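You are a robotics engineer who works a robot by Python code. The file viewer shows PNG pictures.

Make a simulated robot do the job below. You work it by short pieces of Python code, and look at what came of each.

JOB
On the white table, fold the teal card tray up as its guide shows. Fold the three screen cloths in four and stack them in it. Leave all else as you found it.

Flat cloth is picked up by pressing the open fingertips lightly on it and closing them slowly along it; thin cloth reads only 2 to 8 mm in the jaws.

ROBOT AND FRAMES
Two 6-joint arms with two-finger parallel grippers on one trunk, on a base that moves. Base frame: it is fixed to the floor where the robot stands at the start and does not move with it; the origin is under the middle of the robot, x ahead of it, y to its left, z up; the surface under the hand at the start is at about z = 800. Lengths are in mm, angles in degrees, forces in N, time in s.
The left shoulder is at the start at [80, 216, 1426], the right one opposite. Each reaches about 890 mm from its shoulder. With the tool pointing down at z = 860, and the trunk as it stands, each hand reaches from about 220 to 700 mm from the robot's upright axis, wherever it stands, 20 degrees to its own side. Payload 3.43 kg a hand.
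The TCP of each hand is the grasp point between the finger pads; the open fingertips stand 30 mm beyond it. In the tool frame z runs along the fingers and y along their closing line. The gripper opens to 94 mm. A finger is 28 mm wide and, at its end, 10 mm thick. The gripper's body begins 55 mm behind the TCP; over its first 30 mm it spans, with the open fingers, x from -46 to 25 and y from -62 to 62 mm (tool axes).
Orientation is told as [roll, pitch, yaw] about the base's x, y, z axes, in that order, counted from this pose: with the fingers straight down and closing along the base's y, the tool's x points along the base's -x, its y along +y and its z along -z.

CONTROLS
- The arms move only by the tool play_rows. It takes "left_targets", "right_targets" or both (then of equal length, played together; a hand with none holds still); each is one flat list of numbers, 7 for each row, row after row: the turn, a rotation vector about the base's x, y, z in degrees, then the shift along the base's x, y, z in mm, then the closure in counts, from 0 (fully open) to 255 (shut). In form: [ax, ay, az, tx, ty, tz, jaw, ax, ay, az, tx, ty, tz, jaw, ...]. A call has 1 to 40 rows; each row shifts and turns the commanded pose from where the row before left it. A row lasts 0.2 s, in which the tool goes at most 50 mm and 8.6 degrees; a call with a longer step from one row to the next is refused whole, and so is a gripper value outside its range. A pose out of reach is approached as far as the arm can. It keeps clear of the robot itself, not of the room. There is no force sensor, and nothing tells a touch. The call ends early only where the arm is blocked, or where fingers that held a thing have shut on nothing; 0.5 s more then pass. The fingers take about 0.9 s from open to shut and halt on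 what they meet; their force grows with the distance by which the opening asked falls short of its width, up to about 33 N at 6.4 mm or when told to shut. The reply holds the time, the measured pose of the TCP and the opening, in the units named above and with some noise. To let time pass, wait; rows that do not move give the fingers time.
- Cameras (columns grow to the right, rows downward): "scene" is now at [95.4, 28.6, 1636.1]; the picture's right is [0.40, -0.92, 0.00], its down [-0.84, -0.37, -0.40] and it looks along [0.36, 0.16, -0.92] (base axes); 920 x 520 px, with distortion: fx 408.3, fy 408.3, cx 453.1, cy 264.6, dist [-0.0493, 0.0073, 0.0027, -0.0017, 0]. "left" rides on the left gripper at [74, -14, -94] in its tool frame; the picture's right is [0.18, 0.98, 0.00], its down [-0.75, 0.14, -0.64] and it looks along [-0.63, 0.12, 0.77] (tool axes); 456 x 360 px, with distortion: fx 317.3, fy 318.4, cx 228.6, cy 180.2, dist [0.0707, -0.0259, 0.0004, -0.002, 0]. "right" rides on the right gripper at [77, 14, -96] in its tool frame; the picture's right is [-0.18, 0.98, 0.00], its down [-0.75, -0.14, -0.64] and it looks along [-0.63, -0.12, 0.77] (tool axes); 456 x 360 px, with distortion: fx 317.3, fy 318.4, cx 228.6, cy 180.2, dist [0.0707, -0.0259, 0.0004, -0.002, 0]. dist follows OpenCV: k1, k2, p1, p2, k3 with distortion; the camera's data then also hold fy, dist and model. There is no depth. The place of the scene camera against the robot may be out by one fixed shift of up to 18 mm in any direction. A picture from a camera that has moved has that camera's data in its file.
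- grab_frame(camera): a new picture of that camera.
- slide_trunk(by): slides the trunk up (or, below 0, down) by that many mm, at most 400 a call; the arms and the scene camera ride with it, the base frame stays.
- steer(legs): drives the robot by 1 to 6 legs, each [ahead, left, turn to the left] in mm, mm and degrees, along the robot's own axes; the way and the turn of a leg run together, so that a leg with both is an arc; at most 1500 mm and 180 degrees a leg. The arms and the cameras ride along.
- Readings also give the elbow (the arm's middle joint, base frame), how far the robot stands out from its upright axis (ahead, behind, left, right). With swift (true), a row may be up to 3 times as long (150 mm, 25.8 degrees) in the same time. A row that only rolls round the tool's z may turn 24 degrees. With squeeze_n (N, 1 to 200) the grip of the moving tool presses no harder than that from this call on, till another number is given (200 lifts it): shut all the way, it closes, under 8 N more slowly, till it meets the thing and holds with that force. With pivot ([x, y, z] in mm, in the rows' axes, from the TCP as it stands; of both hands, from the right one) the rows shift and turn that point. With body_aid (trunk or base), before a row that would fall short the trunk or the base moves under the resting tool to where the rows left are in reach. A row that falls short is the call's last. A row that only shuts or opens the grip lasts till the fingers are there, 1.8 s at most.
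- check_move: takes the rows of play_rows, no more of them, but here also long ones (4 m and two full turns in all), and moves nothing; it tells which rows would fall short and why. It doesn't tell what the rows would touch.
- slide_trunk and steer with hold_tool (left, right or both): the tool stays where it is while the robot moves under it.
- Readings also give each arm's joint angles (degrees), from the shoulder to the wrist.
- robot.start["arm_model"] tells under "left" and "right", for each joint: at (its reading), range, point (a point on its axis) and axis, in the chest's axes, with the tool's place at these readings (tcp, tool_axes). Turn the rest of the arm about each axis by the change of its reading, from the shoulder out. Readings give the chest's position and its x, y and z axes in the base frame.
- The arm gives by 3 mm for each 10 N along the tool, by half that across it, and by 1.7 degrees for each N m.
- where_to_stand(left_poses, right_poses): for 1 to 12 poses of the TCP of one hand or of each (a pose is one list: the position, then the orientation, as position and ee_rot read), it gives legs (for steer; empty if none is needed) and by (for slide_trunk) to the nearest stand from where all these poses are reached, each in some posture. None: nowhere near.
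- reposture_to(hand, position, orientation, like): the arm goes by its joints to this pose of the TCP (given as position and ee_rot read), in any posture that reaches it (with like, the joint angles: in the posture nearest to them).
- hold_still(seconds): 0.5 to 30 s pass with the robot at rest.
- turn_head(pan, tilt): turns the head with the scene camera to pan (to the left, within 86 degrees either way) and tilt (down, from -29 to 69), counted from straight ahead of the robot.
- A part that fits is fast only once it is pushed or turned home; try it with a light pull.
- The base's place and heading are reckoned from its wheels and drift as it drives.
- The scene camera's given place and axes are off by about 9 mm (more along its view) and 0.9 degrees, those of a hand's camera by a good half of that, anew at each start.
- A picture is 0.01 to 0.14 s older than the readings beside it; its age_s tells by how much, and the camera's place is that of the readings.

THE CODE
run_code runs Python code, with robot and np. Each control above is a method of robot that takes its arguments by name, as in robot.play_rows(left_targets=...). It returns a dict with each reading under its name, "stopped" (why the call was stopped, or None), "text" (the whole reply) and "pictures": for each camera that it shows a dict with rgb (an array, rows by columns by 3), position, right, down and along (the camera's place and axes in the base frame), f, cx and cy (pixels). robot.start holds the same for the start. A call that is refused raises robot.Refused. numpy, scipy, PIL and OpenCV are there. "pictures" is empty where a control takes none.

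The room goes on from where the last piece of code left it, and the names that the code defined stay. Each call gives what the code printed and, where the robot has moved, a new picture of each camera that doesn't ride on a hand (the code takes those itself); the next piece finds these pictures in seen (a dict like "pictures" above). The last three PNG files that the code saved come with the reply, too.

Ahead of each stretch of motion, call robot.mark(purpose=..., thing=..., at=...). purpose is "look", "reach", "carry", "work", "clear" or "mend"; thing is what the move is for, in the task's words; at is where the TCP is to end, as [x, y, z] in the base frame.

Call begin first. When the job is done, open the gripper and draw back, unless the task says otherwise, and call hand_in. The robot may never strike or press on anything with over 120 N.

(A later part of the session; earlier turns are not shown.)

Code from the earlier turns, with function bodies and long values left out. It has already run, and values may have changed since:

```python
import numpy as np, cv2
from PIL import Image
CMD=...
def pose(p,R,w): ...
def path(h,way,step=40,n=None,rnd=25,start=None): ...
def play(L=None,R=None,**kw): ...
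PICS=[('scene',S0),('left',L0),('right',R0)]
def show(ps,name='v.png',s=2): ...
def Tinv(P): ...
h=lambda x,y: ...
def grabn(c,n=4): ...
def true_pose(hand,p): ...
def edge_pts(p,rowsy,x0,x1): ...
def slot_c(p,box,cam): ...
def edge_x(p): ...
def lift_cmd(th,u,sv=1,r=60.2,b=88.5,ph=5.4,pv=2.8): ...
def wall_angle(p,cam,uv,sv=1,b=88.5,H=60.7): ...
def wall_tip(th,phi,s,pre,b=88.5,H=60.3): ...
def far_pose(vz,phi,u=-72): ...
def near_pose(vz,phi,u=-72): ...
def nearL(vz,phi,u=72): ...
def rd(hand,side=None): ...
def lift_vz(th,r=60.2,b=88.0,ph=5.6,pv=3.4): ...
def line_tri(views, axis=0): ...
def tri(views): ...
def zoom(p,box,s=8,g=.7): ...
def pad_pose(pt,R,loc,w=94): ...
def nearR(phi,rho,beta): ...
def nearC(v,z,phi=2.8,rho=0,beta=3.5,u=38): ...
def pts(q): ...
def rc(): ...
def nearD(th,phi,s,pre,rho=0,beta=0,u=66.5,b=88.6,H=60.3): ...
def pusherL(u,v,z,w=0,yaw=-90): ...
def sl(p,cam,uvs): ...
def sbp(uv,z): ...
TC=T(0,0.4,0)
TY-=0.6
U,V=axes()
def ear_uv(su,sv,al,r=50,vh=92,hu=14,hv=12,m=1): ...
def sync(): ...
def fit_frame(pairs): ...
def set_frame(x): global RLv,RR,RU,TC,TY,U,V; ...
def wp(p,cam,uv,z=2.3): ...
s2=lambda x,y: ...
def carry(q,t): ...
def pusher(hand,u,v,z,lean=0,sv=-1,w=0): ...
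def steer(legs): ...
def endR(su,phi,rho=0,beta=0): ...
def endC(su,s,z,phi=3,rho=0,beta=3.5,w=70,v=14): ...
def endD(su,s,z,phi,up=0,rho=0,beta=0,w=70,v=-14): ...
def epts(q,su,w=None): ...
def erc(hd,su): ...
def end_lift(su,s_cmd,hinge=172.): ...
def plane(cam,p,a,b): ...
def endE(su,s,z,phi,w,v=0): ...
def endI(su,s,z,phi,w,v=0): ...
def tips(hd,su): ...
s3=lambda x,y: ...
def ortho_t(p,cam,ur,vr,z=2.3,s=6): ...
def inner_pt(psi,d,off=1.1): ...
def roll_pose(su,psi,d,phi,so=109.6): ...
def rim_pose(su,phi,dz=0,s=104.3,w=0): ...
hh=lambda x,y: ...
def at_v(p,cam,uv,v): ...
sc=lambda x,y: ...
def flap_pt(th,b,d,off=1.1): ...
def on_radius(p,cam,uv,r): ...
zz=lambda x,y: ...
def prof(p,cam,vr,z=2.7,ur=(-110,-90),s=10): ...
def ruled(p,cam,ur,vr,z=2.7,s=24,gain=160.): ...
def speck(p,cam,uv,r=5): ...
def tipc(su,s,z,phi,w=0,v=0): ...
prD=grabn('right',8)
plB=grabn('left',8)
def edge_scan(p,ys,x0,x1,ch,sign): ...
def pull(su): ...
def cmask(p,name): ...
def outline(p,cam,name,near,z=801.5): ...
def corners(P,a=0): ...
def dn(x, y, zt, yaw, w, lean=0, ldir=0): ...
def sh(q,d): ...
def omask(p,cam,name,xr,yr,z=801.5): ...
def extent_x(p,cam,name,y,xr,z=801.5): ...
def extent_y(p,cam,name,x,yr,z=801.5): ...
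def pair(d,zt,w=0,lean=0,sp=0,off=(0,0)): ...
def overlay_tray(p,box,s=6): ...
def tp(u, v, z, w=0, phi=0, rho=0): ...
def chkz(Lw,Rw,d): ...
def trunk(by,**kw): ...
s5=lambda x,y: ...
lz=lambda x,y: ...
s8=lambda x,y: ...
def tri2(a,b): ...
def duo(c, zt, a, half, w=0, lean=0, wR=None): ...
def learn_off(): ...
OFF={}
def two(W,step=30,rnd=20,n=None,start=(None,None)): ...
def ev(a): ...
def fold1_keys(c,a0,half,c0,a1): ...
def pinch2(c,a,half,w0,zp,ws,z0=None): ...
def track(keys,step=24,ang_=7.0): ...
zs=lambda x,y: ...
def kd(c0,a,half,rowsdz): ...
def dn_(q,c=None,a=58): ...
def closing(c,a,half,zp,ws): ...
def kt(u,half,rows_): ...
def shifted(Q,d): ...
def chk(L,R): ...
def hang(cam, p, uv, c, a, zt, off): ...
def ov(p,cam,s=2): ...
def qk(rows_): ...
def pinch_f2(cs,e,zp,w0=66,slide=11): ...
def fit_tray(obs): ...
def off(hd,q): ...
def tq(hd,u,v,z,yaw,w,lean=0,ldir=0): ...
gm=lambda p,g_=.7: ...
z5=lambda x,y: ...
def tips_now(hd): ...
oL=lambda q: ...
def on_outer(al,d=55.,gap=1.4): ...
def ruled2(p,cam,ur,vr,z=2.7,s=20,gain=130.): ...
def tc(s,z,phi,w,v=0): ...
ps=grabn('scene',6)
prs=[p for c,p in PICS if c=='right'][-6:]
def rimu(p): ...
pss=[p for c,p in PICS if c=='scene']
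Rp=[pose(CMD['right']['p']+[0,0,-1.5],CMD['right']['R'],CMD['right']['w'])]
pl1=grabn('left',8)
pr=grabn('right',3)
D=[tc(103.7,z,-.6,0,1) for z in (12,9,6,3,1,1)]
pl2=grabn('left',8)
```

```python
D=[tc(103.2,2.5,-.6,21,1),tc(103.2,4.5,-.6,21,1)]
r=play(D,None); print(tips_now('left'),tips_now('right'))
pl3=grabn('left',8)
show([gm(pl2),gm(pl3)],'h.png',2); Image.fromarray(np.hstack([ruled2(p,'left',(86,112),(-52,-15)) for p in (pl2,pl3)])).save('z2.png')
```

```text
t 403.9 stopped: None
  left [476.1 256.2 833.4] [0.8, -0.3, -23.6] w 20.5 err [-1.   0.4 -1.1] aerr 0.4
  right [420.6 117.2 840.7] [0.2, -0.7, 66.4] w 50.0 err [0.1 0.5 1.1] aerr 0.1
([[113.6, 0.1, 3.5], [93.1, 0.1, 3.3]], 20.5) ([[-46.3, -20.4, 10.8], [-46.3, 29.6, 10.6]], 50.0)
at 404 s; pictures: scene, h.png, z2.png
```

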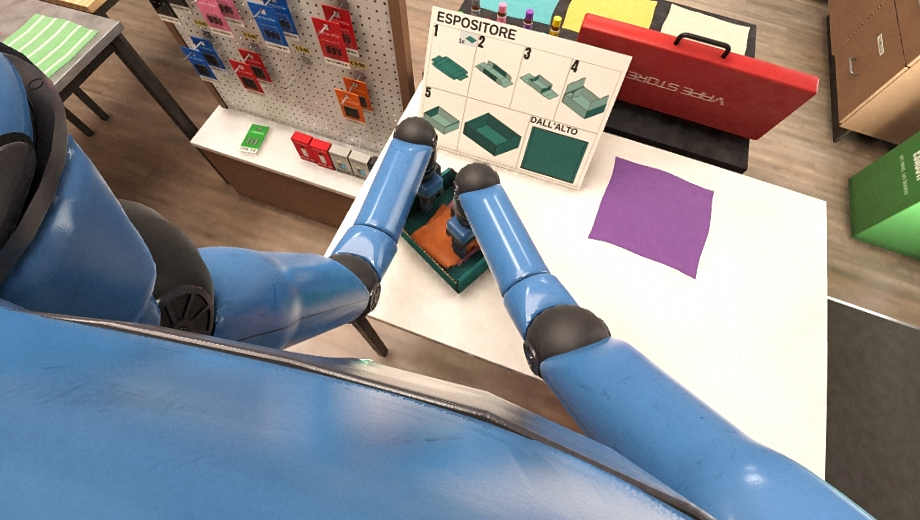

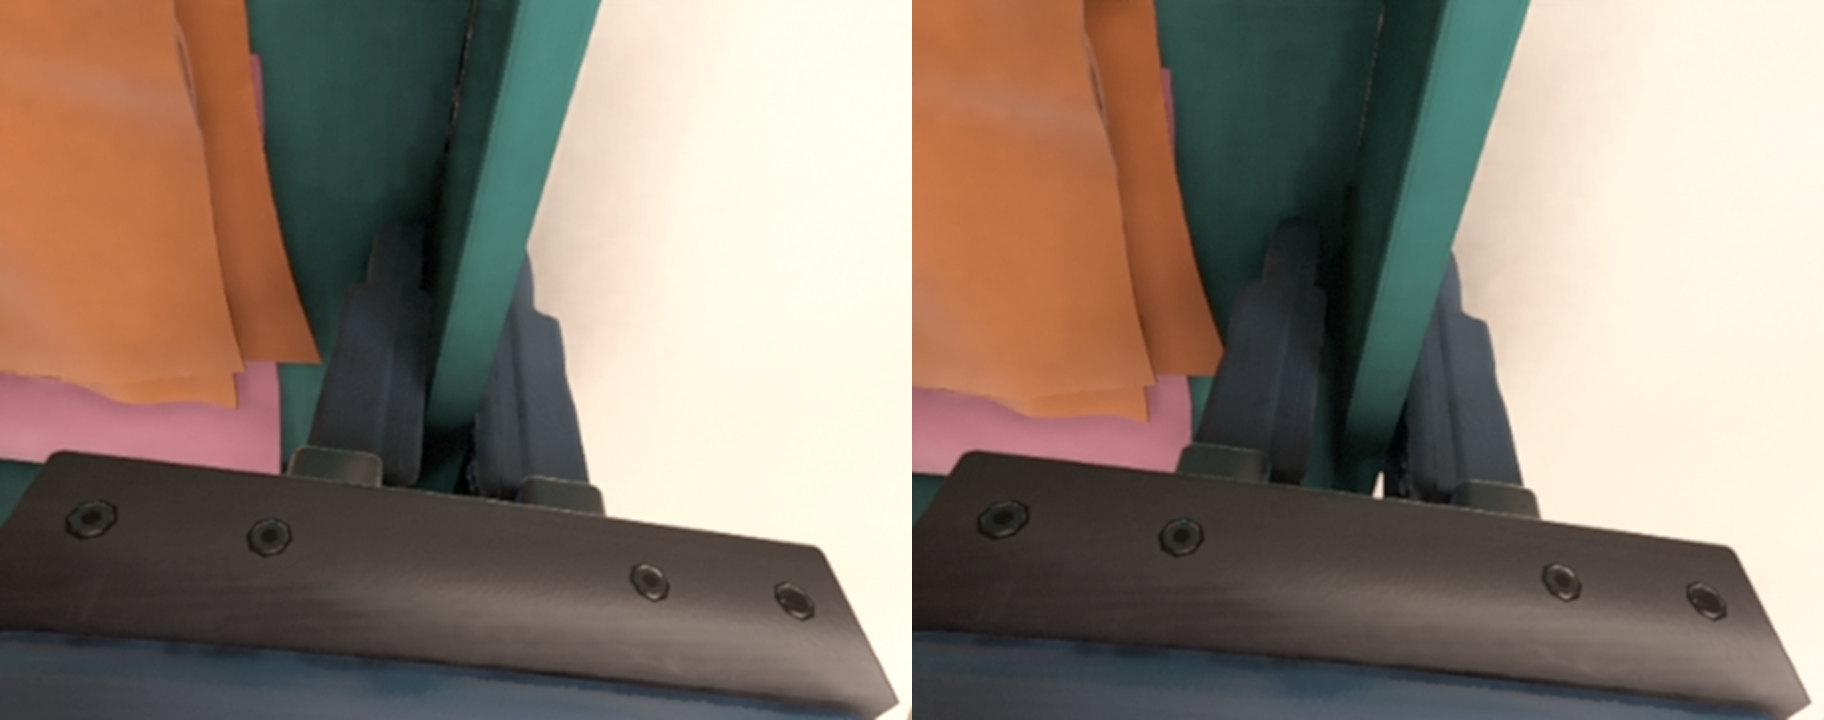

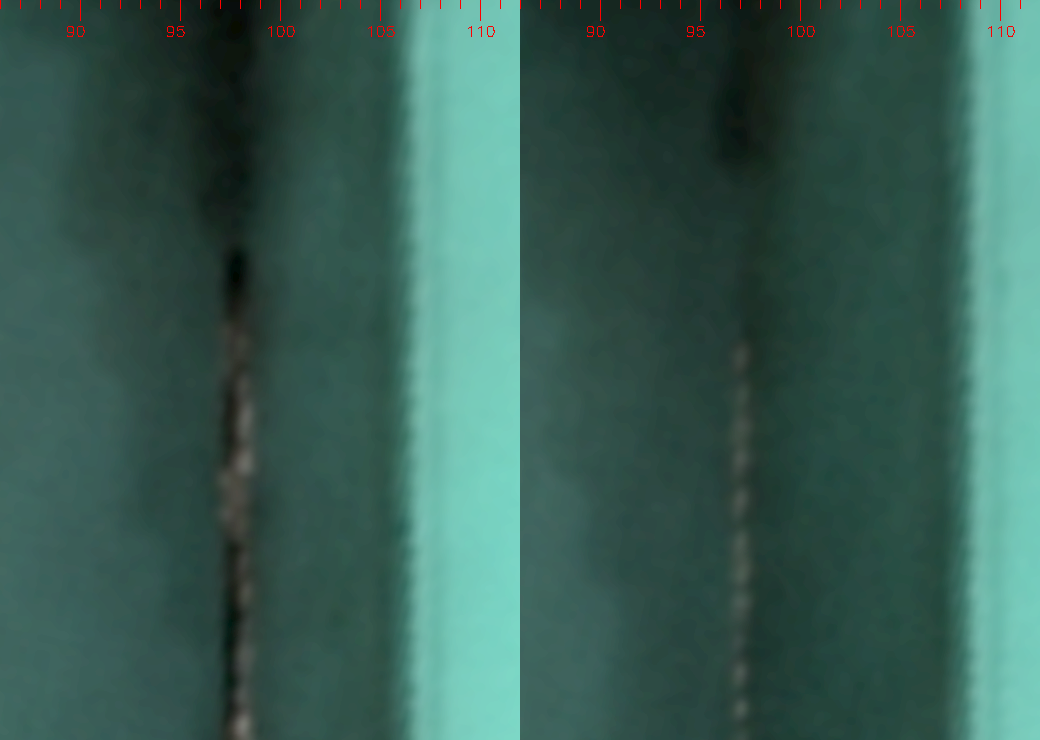

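```python
learn_off()
H1=[tc(s,z,ph,w,0.5) for s,z,ph,w in((103.4,12,-.6,22),(103.6,30,-1.2,22),(103.6,52,-3,22),(103.3,71,-6,22),(102,78,-8,12),(99.3,77,-10,0),(98.8,74,-10,0))]
H2=[tc(s,z,-10,0,0.5) for s,z in((99.2,69),(99.6,65),(100,61),(100.4,57),(100.4,57))]
robot.mark(purpose='mend',thing='top of the left inner wall of the teal card tray',at=[float(x) for x in H2[-1]['p']])
r=play(H1,None,squeeze_n=200); print(tips_now('left'))
pl4=grabn('left',6)
q=wp(pl4,'left',h(600,20),67); px=pl4['rgb'][5:25,300:330].mean((0,1)); print(px)
ok=px[0]>150   # the table shows beside the rim, so the flap is still shut
if ok:
    r=play(H2,None); print(tips_now('left'))
    pl5=grabn('left',6); show([gm(pl4),gm(pl5)],'h.png',2)
    Image.fromarray(np.hstack([ruled2(p,'left',(88,110),(-44,-15)) for p in (pl4,pl5)]+[ruled2(p,'left',(88,110),(22,51)) for p in (pl4,pl5)])).save('z2.png')
else: show([gm(pl4)],'h.png',2)
```

```text
t 405.7 stopped: None
  left [473.4 247.5 903.4] [9.9, 0.2, -23.5] w 0.0 err [-0.5  0.5 -1.2] aerr 0.2
  right [420.6 117.3 840.6] [0.2, -0.7, 66.4] w 50.0 err [0.1 0.6 1. ] aerr 0.1
([[99.0, 0.8, 73.8], [99.0, 0.8, 73.8]], 0.0)
[254.48166667 253.36666667 233.21166667]
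t 406.8 stopped: None
  left [474.3 247.9 895.4] [10.2, 0.0, -23.5] w 0.0 err [-0.3 -0.6  7.8] aerr 0.5
  right [419.4 116.5 841. ] [0.0, -0.9, 66.3] w 50.0 err [-1.1 -0.2  1.4] aerr 0.2
([[99.9, 1.6, 65.9], [99.9, 1.6, 65.9]], 0.0)
at 407 s; pictures: scene, h.png, z2.png
```

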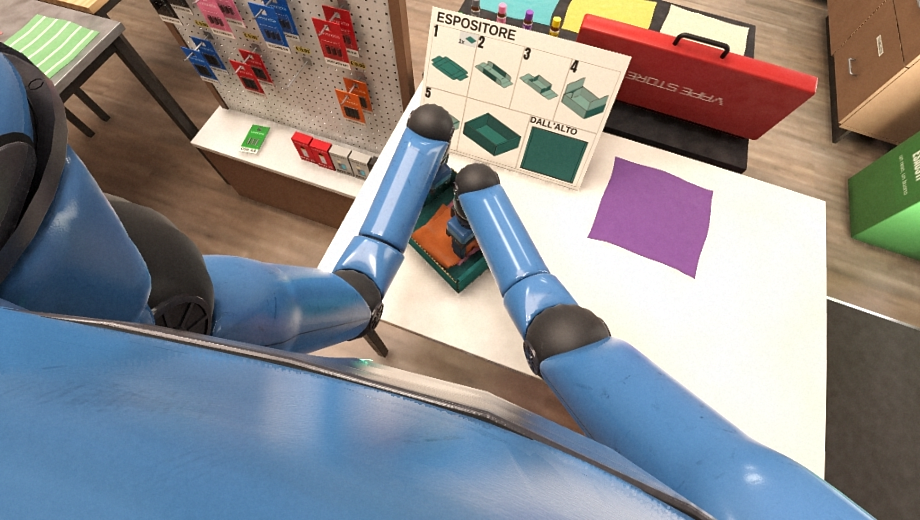

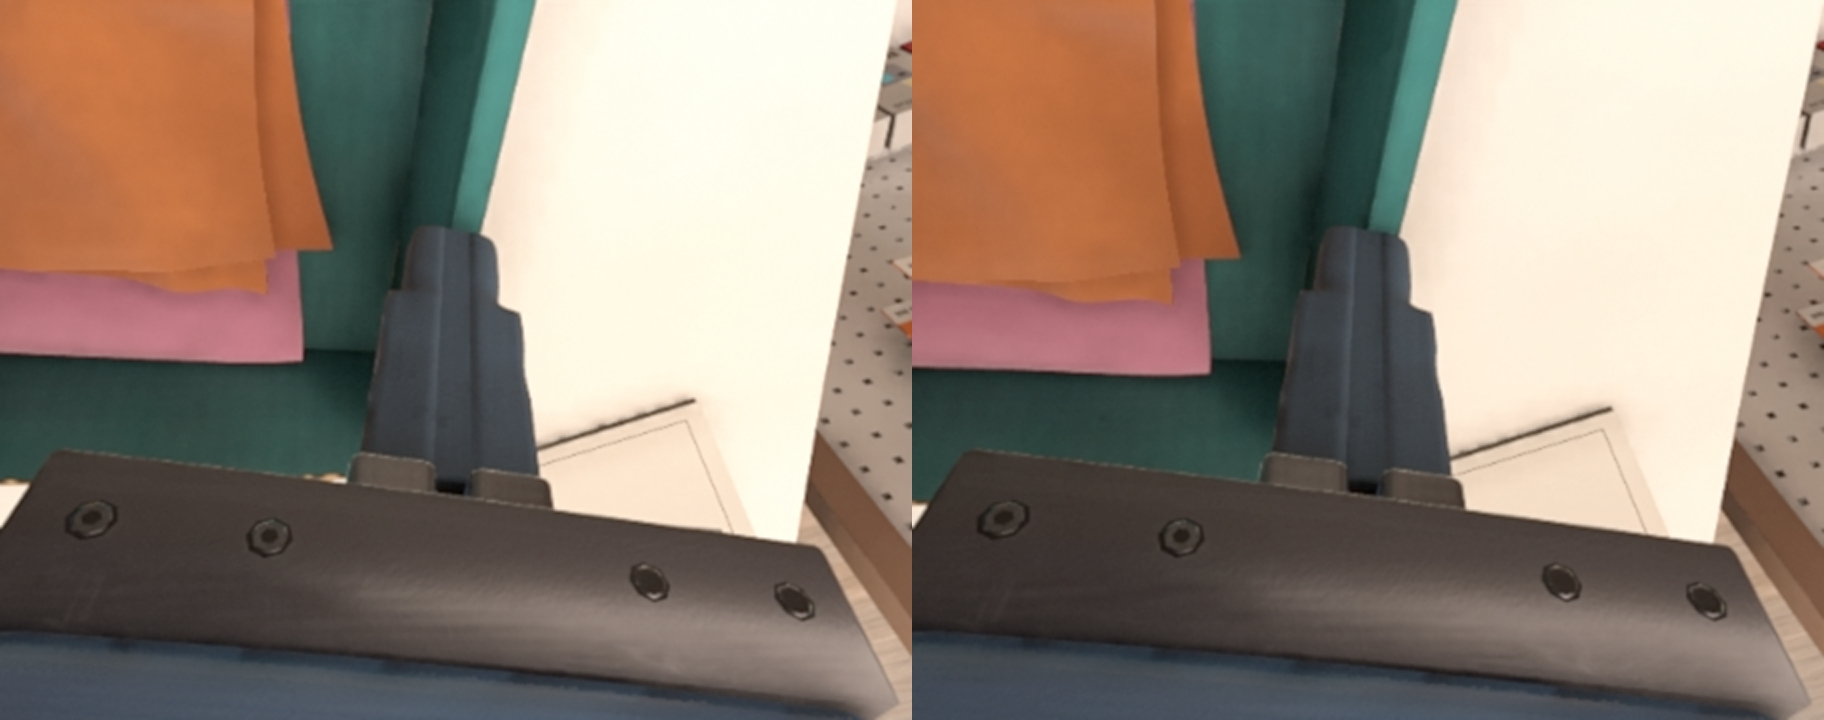

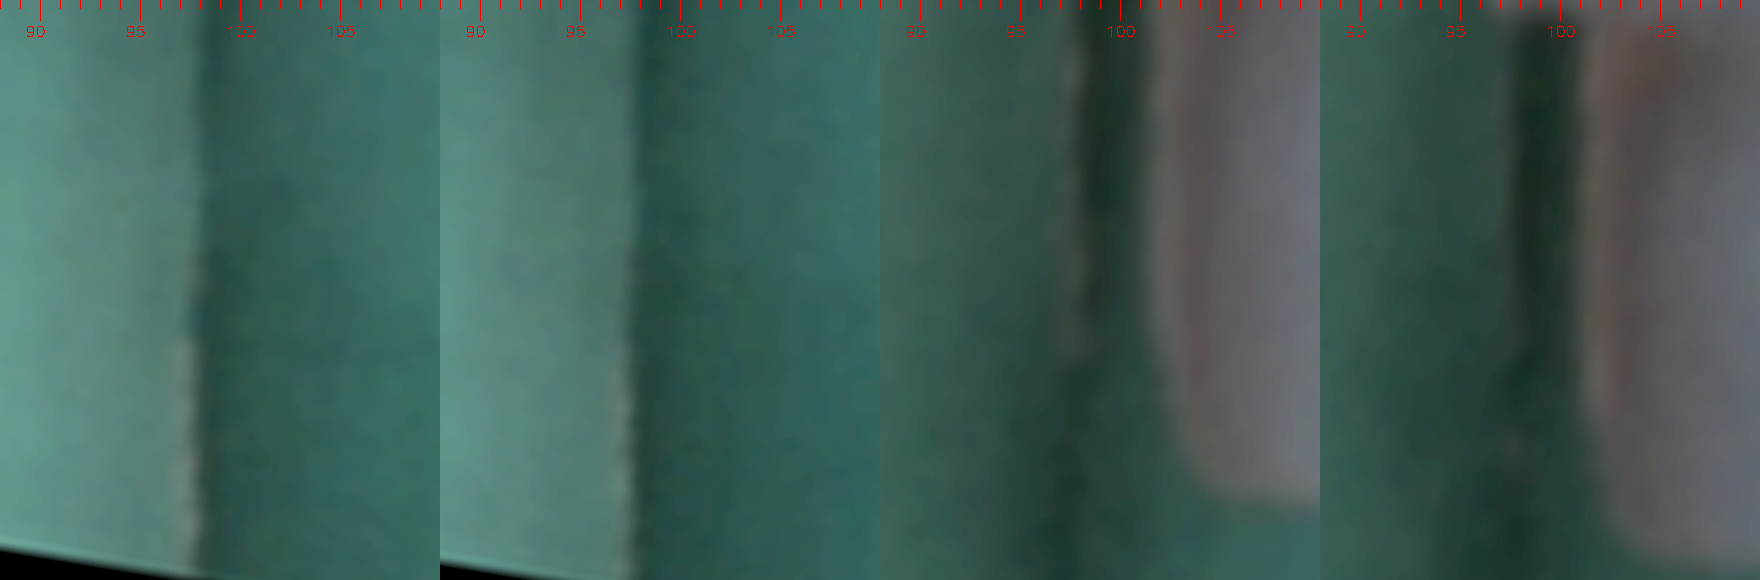

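```python
ims=[zoom(plB,(195,0,240,50),9,.6),zoom(pl4,(195,0,240,50),9,.6),zoom(pl5,(195,0,240,50),9,.6),zoom(prD,(212,0,257,50),9,.6)]
allr=[p for c,p in PICS if c=='right']; alll=[p for c,p in PICS if c=='left']
Image.fromarray(np.hstack(ims)).save('z.png')
# views across the tray of both ends, taken while laying the cloths
cand=[(i,c,np.round(Tinv(p['position'])).tolist()) for i,(c,p) in enumerate(PICS) if c!='scene' and i>len(PICS)-130 and abs(Tinv(p['position'])[0])<160 and Tinv(p['position'])[2]>200]
print(cand)
```

```text
[(253, 'left', [61.0, -48.0, 299.0]), (260, 'left', [111.0, 1.0, 236.0]), (261, 'right', [-141.0, 2.0, 238.0]), (294, 'left', [53.0, -39.0, 302.0]), (303, 'left', [115.0, -47.0, 235.0]), (304, 'right', [-134.0, -47.0, 236.0]), (306, 'left', [115.0, -47.0, 235.0]), (307, 'right', [-134.0, -47.0, 236.0]), (308, 'left', [125.0, -75.0, 225.0])]
at 407 s; pictures: z.png
```

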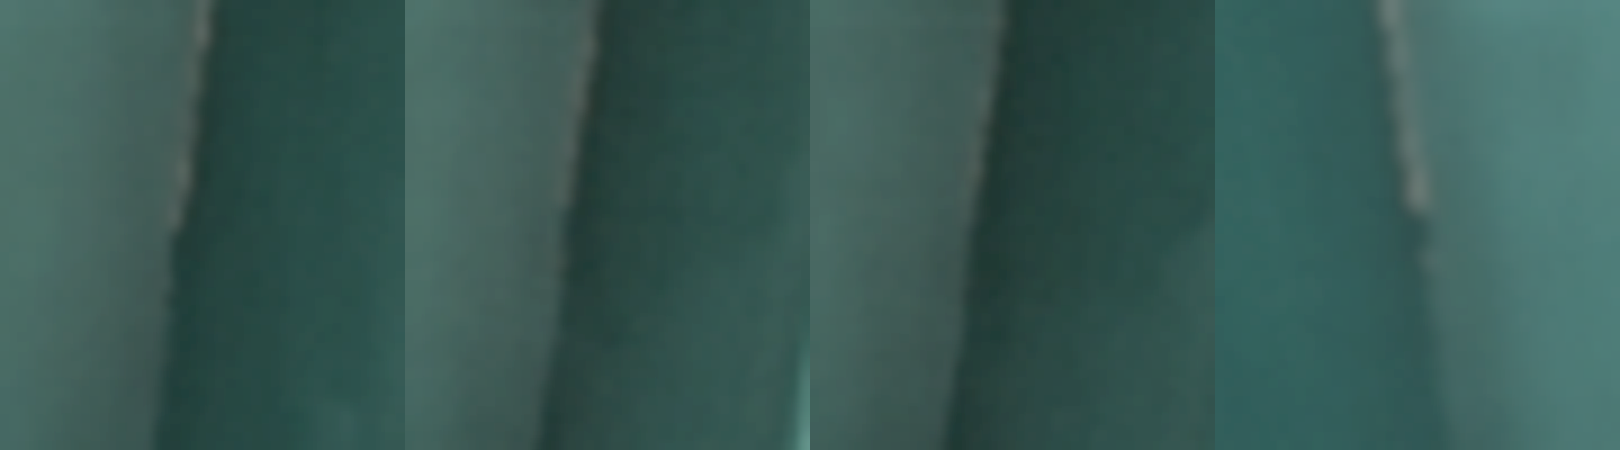

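```python
P_=[tc(s,z,p,w,.5) for s,z,p,w in((100.2,66,-8,0),(101.5,73,-5,22),(103.2,73,-2,22),(103.6,68,0,22),(103.6,59,0,22),(105.5,55,0,22),(108.5,55,0,22),(111.2,55,0,22))]
robot.mark(purpose='work',thing='left end wall of the teal card tray, light pull on the tabs',at=[float(x) for x in P_[-1]['p']])
r=play(P_,None); print(tips_now('left'),tips_now('right'))
pl6=grabn('left',6); pr=grabn('right',3); print(rimu(pr))
show([gm(pl6),gm(pr)],'h.png',2); Image.fromarray(np.hstack([ruled2(p,'left',(86,112),(-48,-15)) for p in (pl3,pl6)])).save('z2.png')
```

```text
t 408.7 stopped: None
  left [480.3 262.5 884.9] [0.0, 0.5, -23.7] w 22.3 err [-0.7 -0.7 -1.2] aerr 0.3
  right [420.7 117.2 840.7] [0.2, -0.7, 66.3] w 50.0 err [0.2 0.5 1.1] aerr 0.1
([[121.5, 1.0, 54.9], [99.2, 1.0, 54.9]], 22.3) ([[-46.3, -20.3, 10.8], [-46.4, 29.7, 10.6]], 50.0)
[-101.5 -101.4 -101.6 -101.6]
at 409 s; pictures: scene, h.png, z2.png
```

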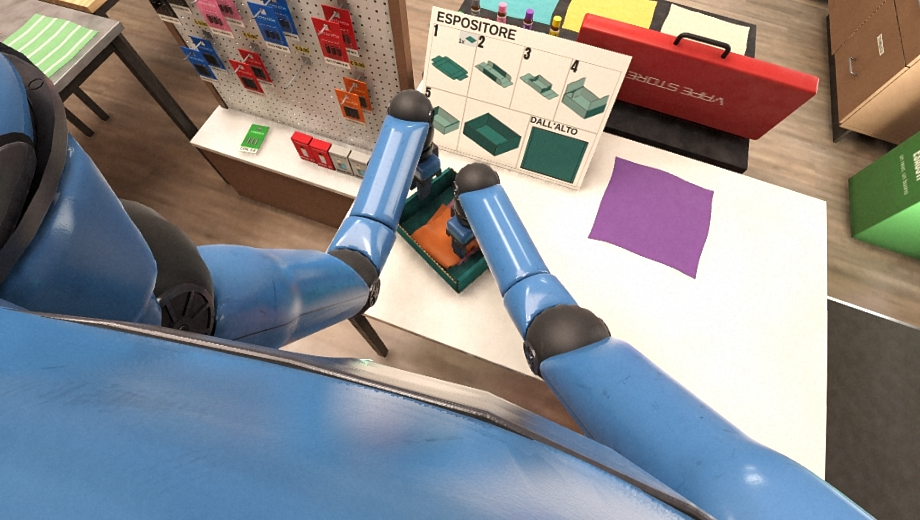

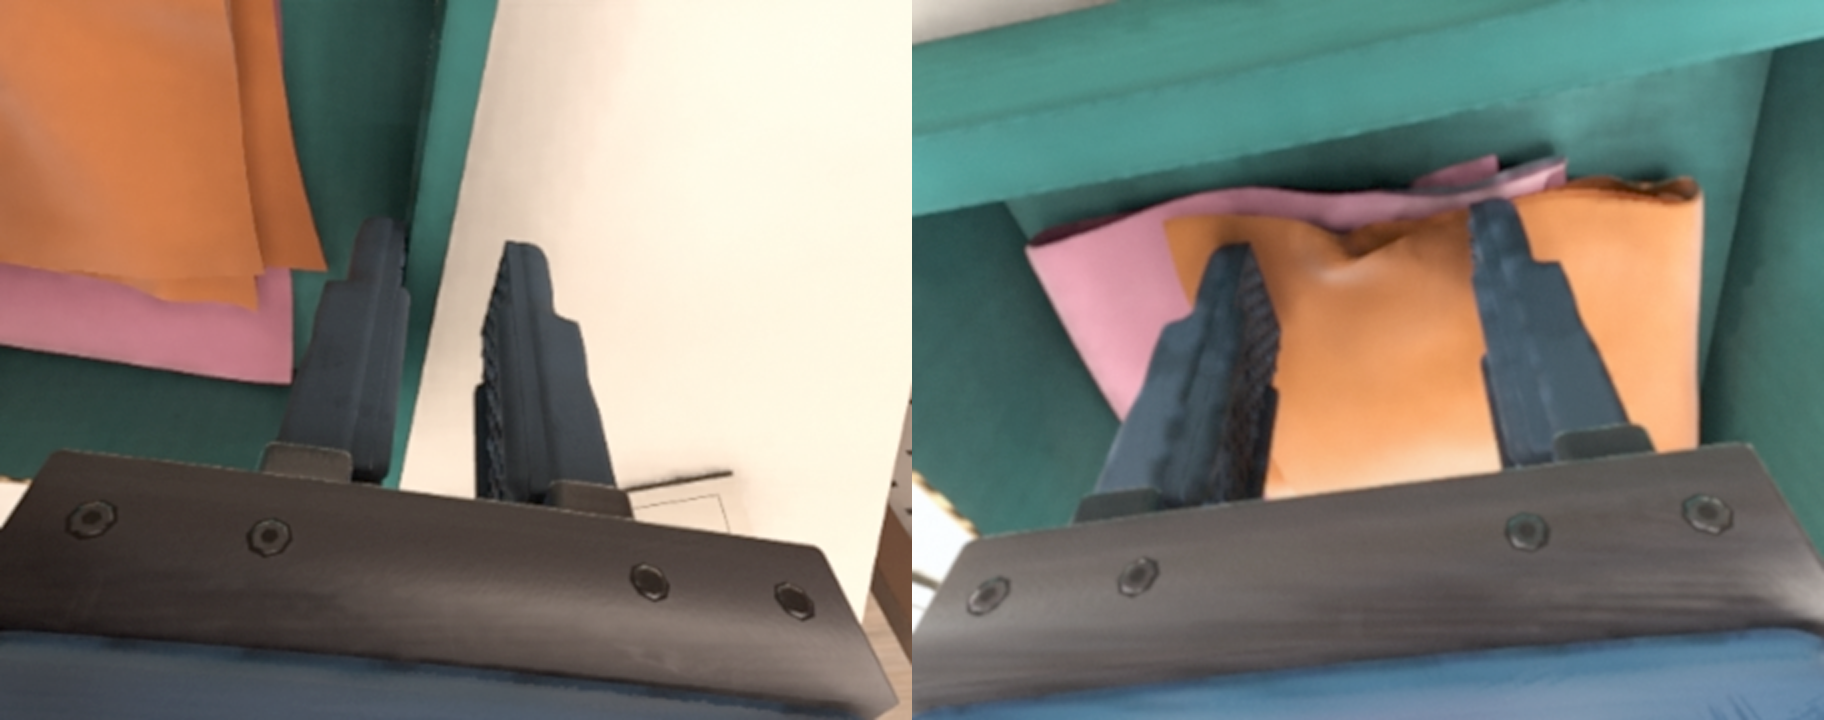

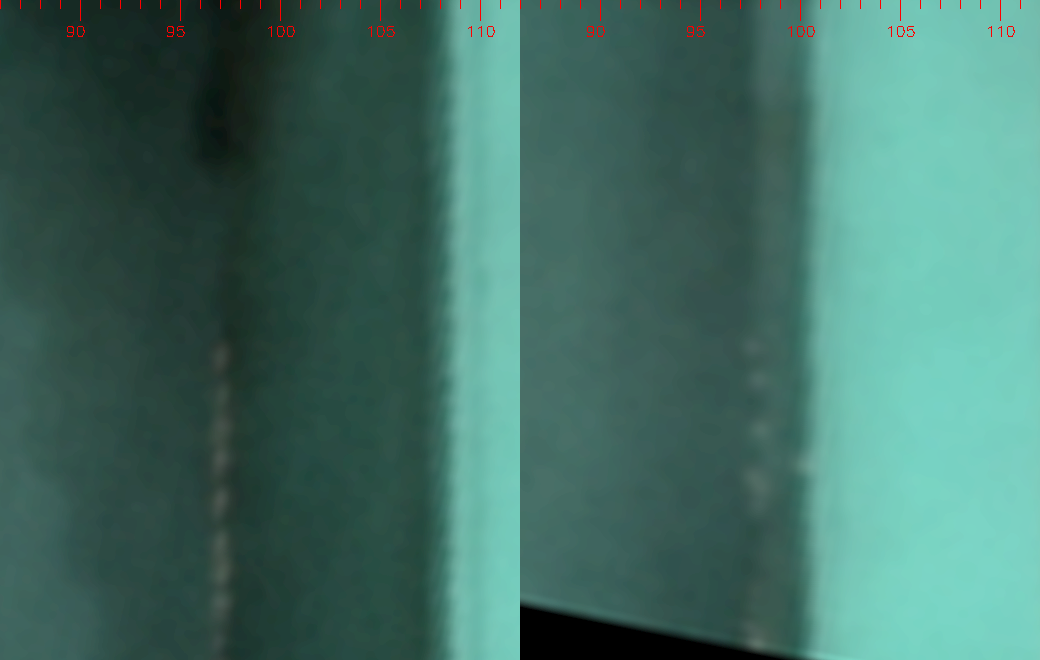

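```python
OFF['right']=(np.zeros(3),np.eye(3))
Lw0=[tc(105,55,0,22,.5),tc(104,64,0,22,.5),tc(104,82,0,24,.5)]
Rw0=[pose(CMD['right']['p']+[0,0,z],CMD['right']['R'],50) for z in (10,35,68)]
end=duo((470,25),925,0.5,88,44)
L=Lw0+path('left',[tc(104,108,0,30,.5),oL(dn(473,200,922,-55,38)),end[0]],n=12,start=Lw0[-1],rnd=15)
R=Rw0+path('right',[pose(CMD['right']['p']+[0,0,100],CMD['right']['R'],48),dn(442,20,922,78,46),end[1]],n=10,start=Rw0[-1],rnd=15); R+=[R[-1]]*2
print([round(float(np.linalg.norm(a['p'][:2]-b['p'][:2]))) for a,b in zip(L,R)])
t=chk(L,R); print(t)
if 'every row' in t:
    robot.mark(purpose='clear',thing='teal card tray',at=[float(x) for x in L[-1]['p']])
    r=play(L,R)
    pl=grabn('left',3); pr=grabn('right',3); ps=grabn('scene',3)
    show([gm(pl),gm(pr)],'h.png',2)
```

```text
[152, 151, 151, 151, 148, 157, 166, 176, 186, 192, 198, 204, 199, 184, 176]
every row is in reach
t 412.7 stopped: None
  left [470.7 112.8 954.7] [-0.1, 0.2, -89.4] w 43.9 err [ 0.5  0.2 -1.4] aerr 0.4
  right [470.7 -63.3 953.7] [-0.1, 0.1, 90.7] w 44.3 err [-0.1 -0.3 -1.3] aerr 0.2
at 413 s; pictures: scene, h.png
```

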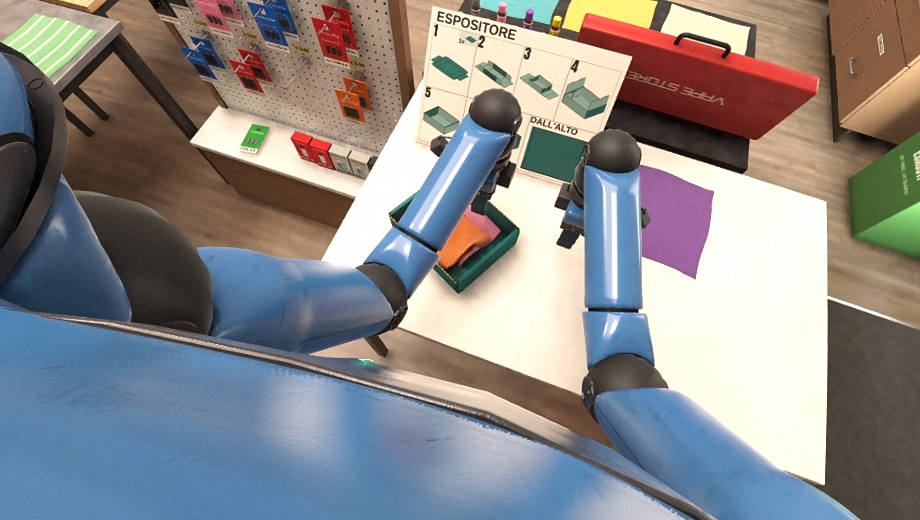

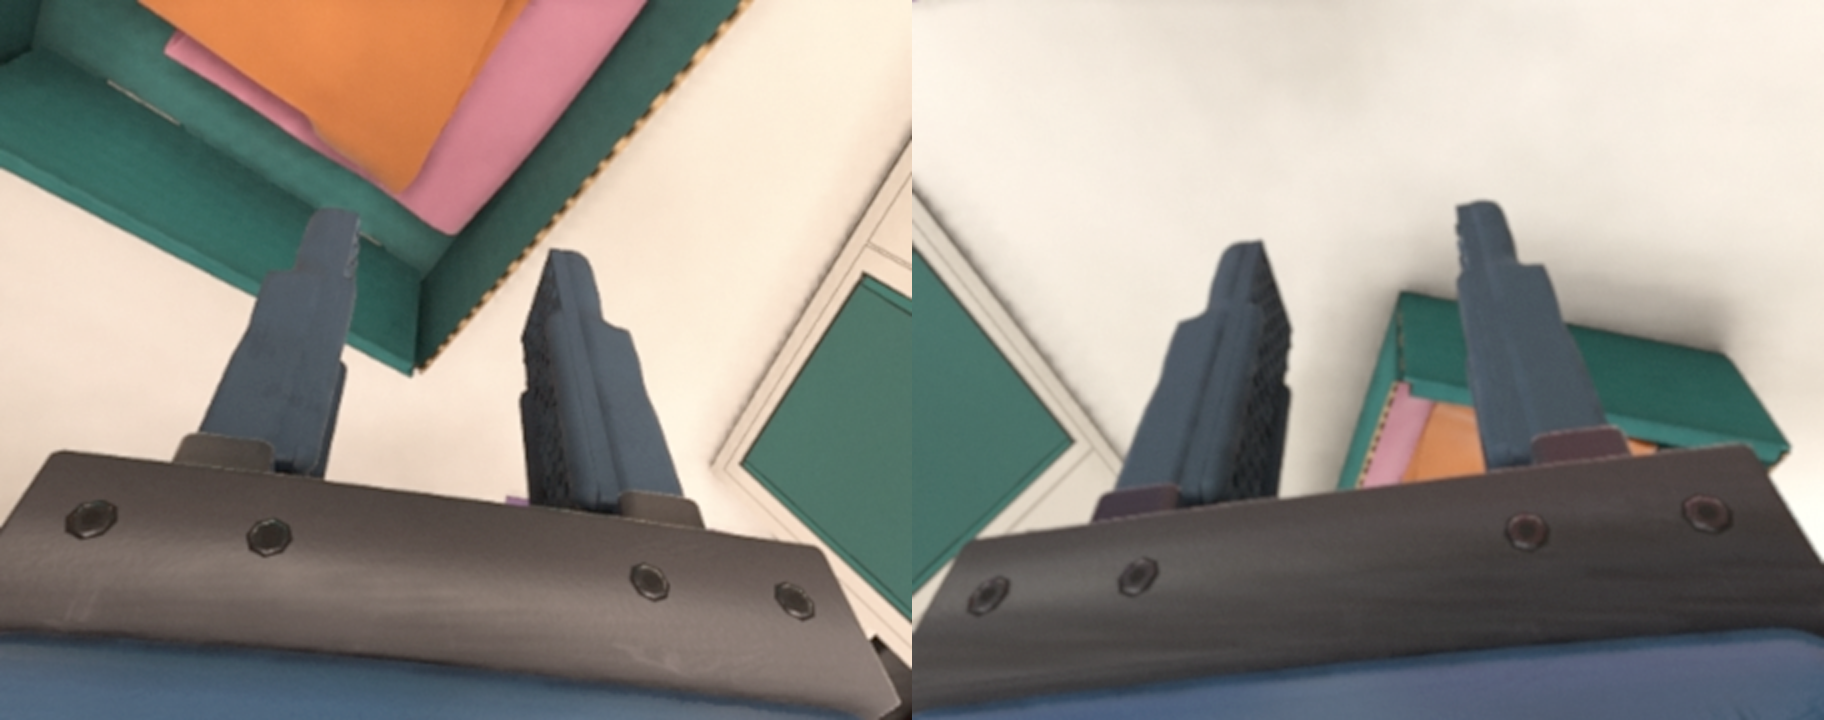

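```python
learn_off()
Image.fromarray(zoom(pl,(40,25,220,140),8,.6)).save('z.png')
cp=np.array([683.,-242.]); c0=np.array([490,-190.])
def purple_plan(cp,a0,hf,c0):
    up,_,_=fold1_keys(cp,a0,hf,c0,58)
    keys=[(*cp,850,a0,hf,44,0),(*cp,800,a0,hf,44,0)]+up[1:]+kd(c0,58,hf,[(72,904,3),(48,895,6),(5,891,11),(-28,872,17),(-64,838,23),(-90,810,26),(-118,812,25),(-118,836,21)])
    cs=c0-48*ev(58)
    keys+=[(*(c0-62*ev(58)),860,8,68,52,3),(*cs,852,-32,57,66,0),(*cs,800,-32,49.5,66,0),(*cs,905,-28,49.5,0,5)]
    return keys
for d in ((77,-205,-75),(77,-205,-55),(77,-205,-95)):
    keys=[(470+d[0],25+d[1],925+d[2],.5,88,44,0)]+purple_plan(cp,0.5,90,c0)
    L,R=track(keys,45,12); 
    if len(L)>40: L,R=track(keys,52,14)
    print(d,len(L),chk(shifted(L[:40],d),shifted(R[:40],d)))
```

```text
(77, -205, -75) 31 left hand would fall short: row 10, 11, 12, 13, 14, 15, 16, 19, 31 (row 10: joint 5 at its end (1 is at the shoulder); short by 45.0 mm and 10.0 degrees; the last pose is in reach with the trunk moved by 50.0 mm; with body_aid the robot looks for a place from 
(77, -205, -55) 31 left hand would fall short: row 10, 11, 12, 13, 14, 15 (row 10: joint 5 at its end (1 is at the shoulder); short by 12.0 mm and 3.0 degrees; another posture of the arm reaches the last pose; with body_aid the robot looks for a place from which the rows are in 
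(77, -205, -95) 31 left hand would fall short: row 9, 10, 11, 12, 13, 14, 15, 16, 17, 19, 20, 21, 23, 24, 25, 26, 30, 31 (row 9: joint 5 at its end (1 is at the shoulder); short by 24.0 mm and 5.0 degrees; the last pose is in reach with the trunk moved by 50.0 mm; with body_aid
at 413 s; pictures: scene, z.png
```

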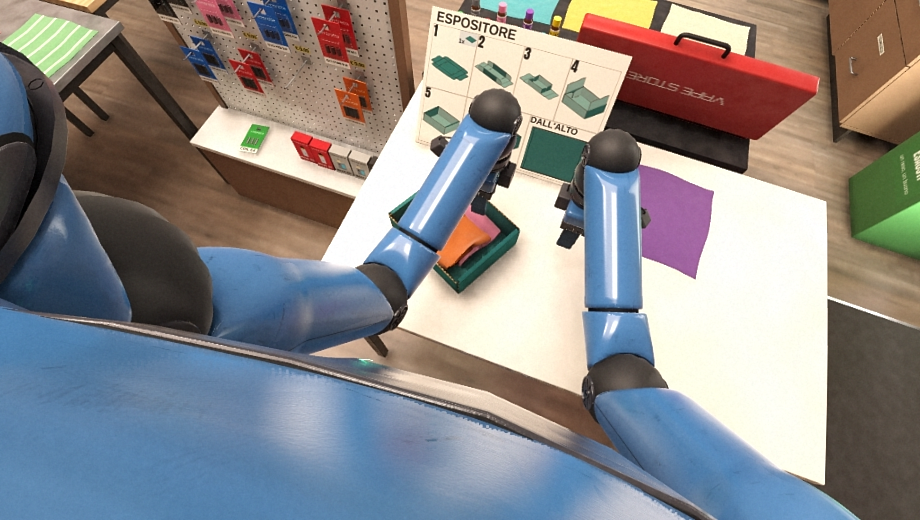

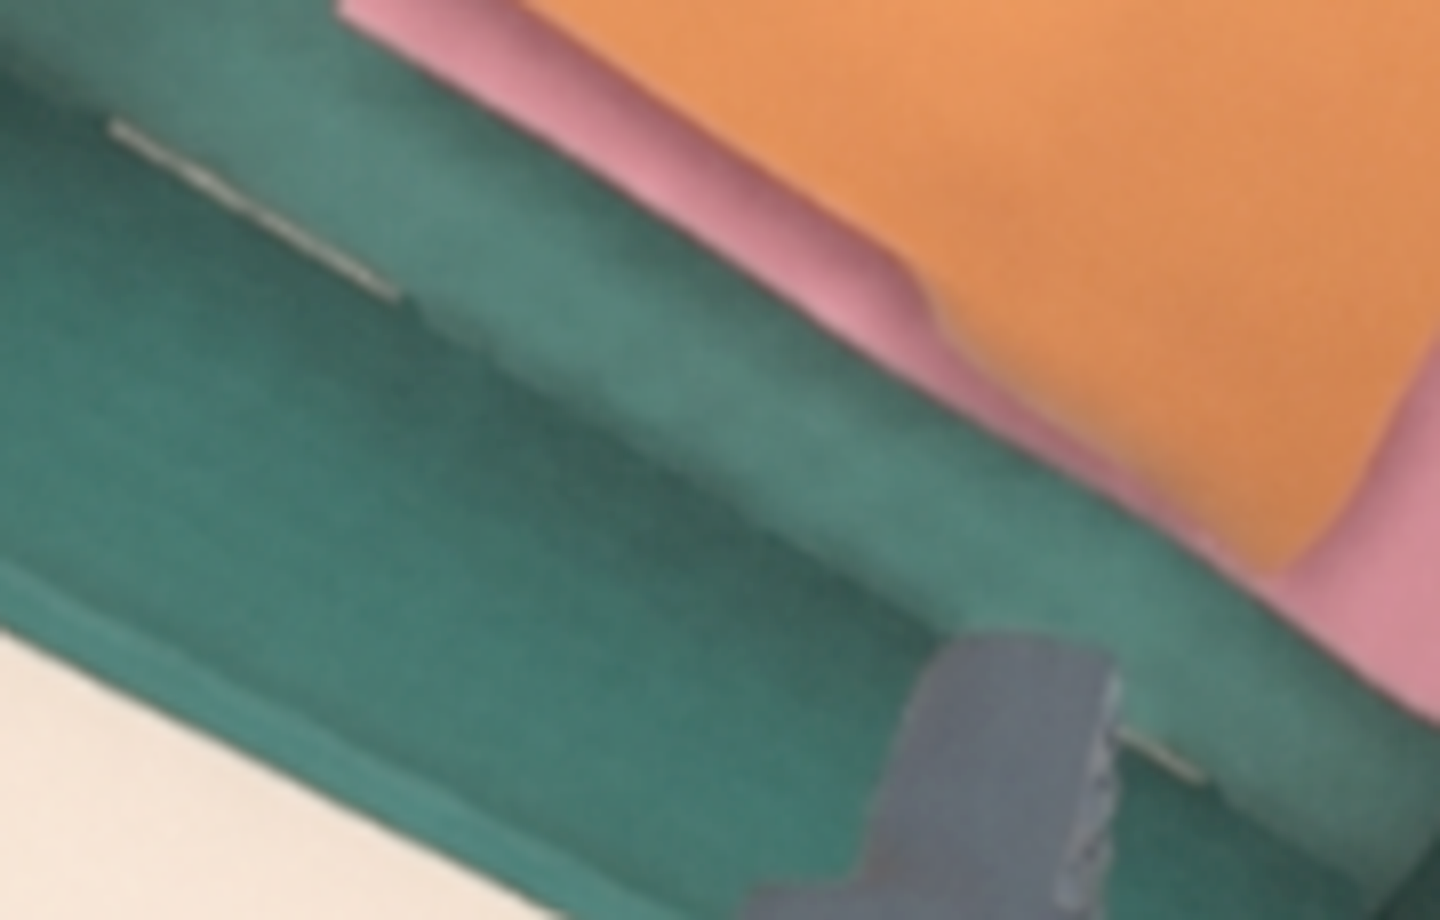

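```python
pa=PICS[260][1]; pb=PICS[261][1]
Image.fromarray(np.vstack([zoom(pa,(85,172,245,212),10,.55),zoom(pb,(250,178,410,218),10,.45)])).save('z.png')
for d,c0_ in (((77,-205,-45),(540,-215)),((77,-205,-55),(560,-230)),((95,-205,-25),(530,-200)),((112,-205,0),(530,-190))):
    keys=[(470+d[0],25+d[1],925+d[2],.5,88,44,0)]+purple_plan(cp,0.5,90,np.array(c0_,float))
    L,R=track(keys,45,12)
    print(d,c0_,len(L),chk(shifted(L[:40],d),shifted(R[:40],d)))
```

```text
(77, -205, -45) (540, -215) 31 left hand would fall short: row 11, 12 (row 11: joint 5 at its end (1 is at the shoulder); short by 6.0 mm and 2.0 degrees; no clear posture reaches the last pose from here; it does with the base 100.0 mm ahead and 0.0 to the left; it does with the tool turned
(77, -205, -55) (560, -230) 31 left hand would fall short: row 11, 12 (row 11: joint 5 at its end (1 is at the shoulder); short by 12.0 mm and 4.0 degrees; no clear posture reaches the last pose from here; it does with the base 100.0 mm ahead and 0.0 to the left; it does with the tool turne
(95, -205, -25) (530, -200) 31 left hand would fall short: row 12 (row 12: joint 5 at its end (1 is at the shoulder); short by 18.0 mm and 6.0 degrees; another posture of the arm reaches the last pose; with body_aid the robot looks for a place from which the rows are in reach)
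(112, -205, 0) (530, -190) 31 every row is in reach
at 413 s; pictures: scene, z.png
```

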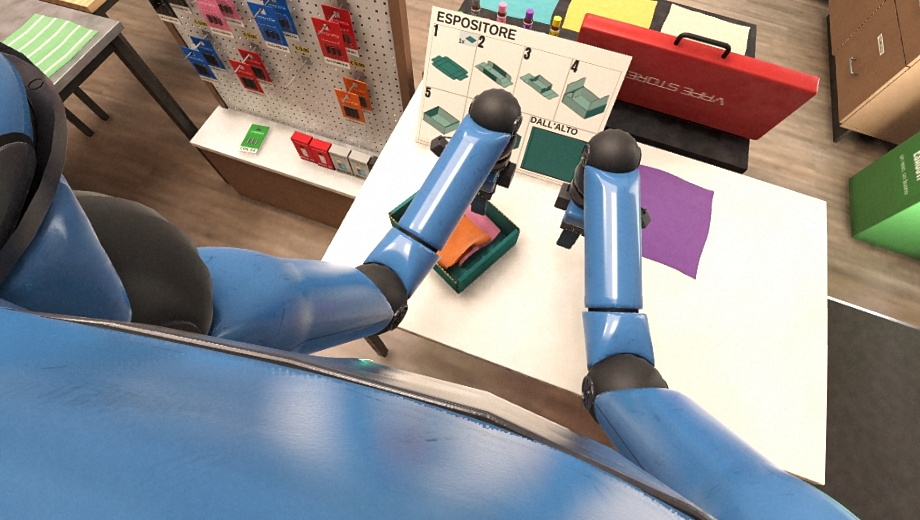

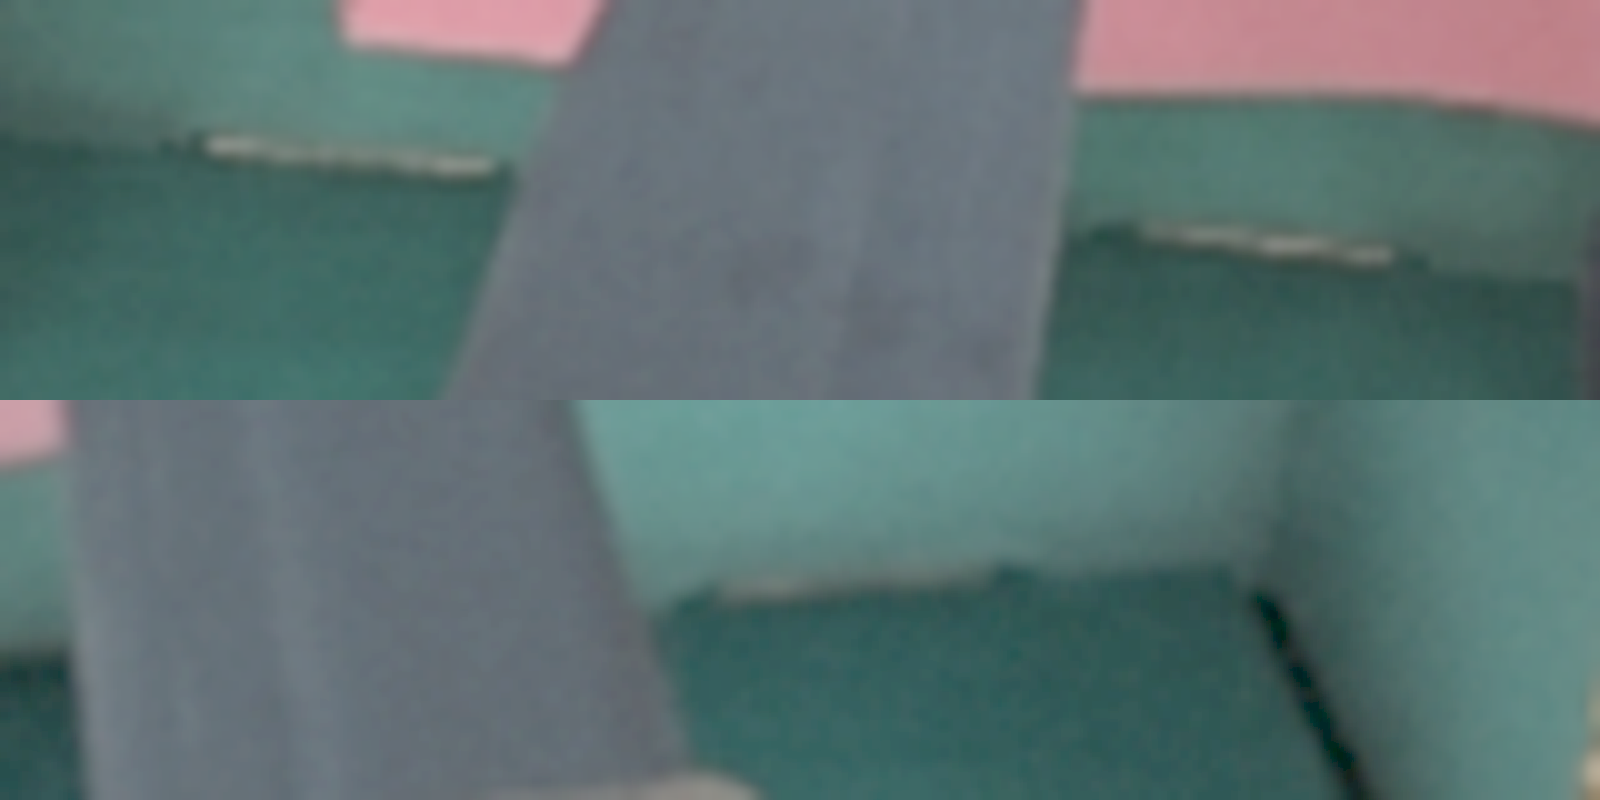

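```python
def purple_keys(cp,a0,hf,c0):
    top=c0+76*ev(58)
    up=[(*cp,801,a0,hf,0,0),(*cp,860,a0,hf,0,0),(*(cp*.85+.15*top),912,a0+7,hf,0,2),(*top,922,58,hf,0,7)]
    k1=kd(c0,58,hf,[(76,922,7),(71,904,7),(48,895,8),(5,891,12),(-28,872,17)])
    k2=kd(c0,58,hf,[(-28,872,17),(-66,838,23),(-90,810,26)])
    return up,k1,k2
for d,c0_ in (((80,-205,-45),(540,-215)),((80,-205,-45),(540,-240)),((80,-185,-45),(540,-215))):
    c0_=np.array(c0_,float); up,k1,k2=purple_keys(cp,.5,90,c0_); cs=c0_-48*ev(58)
    keys=[(470+d[0],25+d[1],925+d[2],.5,88,44,0),(*cp,850,.5,90,44,0),(*cp,797,.5,90,44,0)]+up[1:]+k1[1:]+k2[1:]+kd(c0_,58,90,[(-120,812,25),(-120,836,21)])
    L,R=track(keys,36,9); print(d,len(L),chk(shifted(L[:40],d),shifted(R[:40],d)))
    keys=[(470+d[0],25+d[1],925+d[2],.5,88,44,0),(*(c0_-62*ev(58)),860,8,68,52,3),(*cs,852,-32,57,66,0),(*cs,800,-32,49.5,66,0),(*cs,905,-30,49.5,0,2),(*(cs+[-10,30]),938,TY,49.5,0,12)]
    L,R=track(keys,18,8); print(d,len(L),chk(shifted(L[:40],d),shifted(R[:40],d)))
```

```text
(80, -205, -45) 24 left hand would fall short: row 16 (row 16: joint 5 at its end (1 is at the shoulder); short by 25.0 mm and 7.0 degrees; no clear posture reaches the last pose from here; it does with the base 0.0 mm ahead and -100.0 to the left; it does with the tool turned b
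(80, -205, -45) 24 right hand would fall short: row 22 (row 22: joint 5 at its end (1 is at the shoulder); short by 18.0 mm and 4.0 degrees; another posture of the arm reaches the last pose; with body_aid the robot looks for a place from which the rows are in reach)
(80, -205, -45) 24 left hand would fall short: row 16 (row 16: joint 5 at its end (1 is at the shoulder); short by 25.0 mm and 7.0 degrees; no clear posture reaches the last pose from here; it does with the base 0.0 mm ahead and -200.0 to the left; with body_aid the robot looks 
(80, -205, -45) 25 right hand would fall short: row 22 (row 22: joint 5 at its end (1 is at the shoulder); short by 5.0 mm and 0.0 degrees; another posture of the arm reaches the last pose; with body_aid the robot looks for a place from which the rows are in reach)
(80, -185, -45) 24 left hand would fall short: row 16 (row 16: joint 5 at its end (1 is at the shoulder); short by 26.0 mm and 8.0 degrees; no clear posture reaches the last pose from here; it does with the base 0.0 mm ahead and -100.0 to the left; it does with the tool turned b
(80, -185, -45) 25 right hand would fall short: row 22 (row 22: joint 5 at its end (1 is at the shoulder); short by 5.0 mm and 0.0 degrees; another posture of the arm reaches the last pose; with body_aid the robot looks for a place from which the rows are in reach)
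at 413 s; pictures: scene
```

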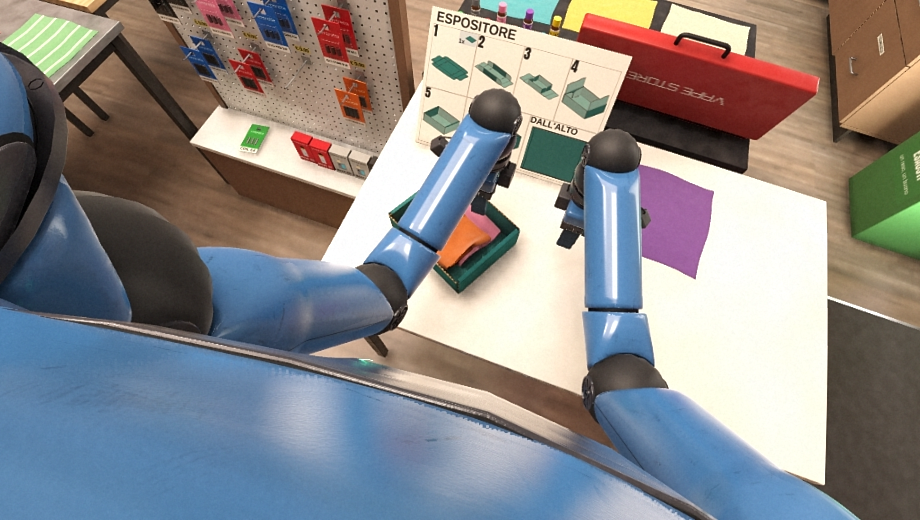

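```python
def purple_keys(cp,a0,hf,c0):
    top=c0+76*ev(58)
    up=[(*cp,846,a0,hf,0,0),(*cp,872,a0,hf,0,0),(*(cp*.85+.15*top),915,a0+7,hf,0,0),(*top,926,58,hf,0,2)]
    k1=kd(c0,58,hf,[(76,926,2),(72,904,3),(48,895,6),(5,891,11),(-28,872,17)])
    k2=kd(c0,58,hf,[(-28,872,17),(-66,838,23),(-90,810,26)])
    return up,k1,k2
for d,c0_ in (((80,-205,0),(500,-170)),((80,-205,0),(485,-150))):
    c0_=np.array(c0_,float); up,k1,k2=purple_keys(cp,.5,90,c0_); cs=c0_-48*ev(58)
    keys=[(470+d[0],25+d[1],925+d[2],.5,88,44,0),(*cp,842,.5,90,44,0)]+up[1:]+k1[1:]+k2[1:]+kd(c0_,58,90,[(-120,812,25),(-120,836,21)])
    L,R=track(keys,24,8); print(d,len(L),chk(shifted(L[:40],d),shifted(R[:40],d)))
    keys=[(470+d[0],25+d[1],925+d[2],.5,88,44,0),(*(c0_-62*ev(58)),860,8,68,52,3),(*cs,852,-32,57,66,0),(*cs,800,-32,49.5,66,0),(*cs,905,-31,49.5,0,1),(*(cs+[4,22]),952,-27,49.5,0,7),(484,-100,990,TY,49.5,0,12)]
    L,R=track(keys,18,8); print(d,len(L),chk(shifted(L[:40],d),shifted(R[:40],d)))
```

```text
(80, -205, 0) 33 every row is in reach
(80, -205, 0) 31 every row is in reach
(80, -205, 0) 34 every row is in reach
(80, -205, 0) 30 every row is in reach
at 413 s; pictures: scene
```

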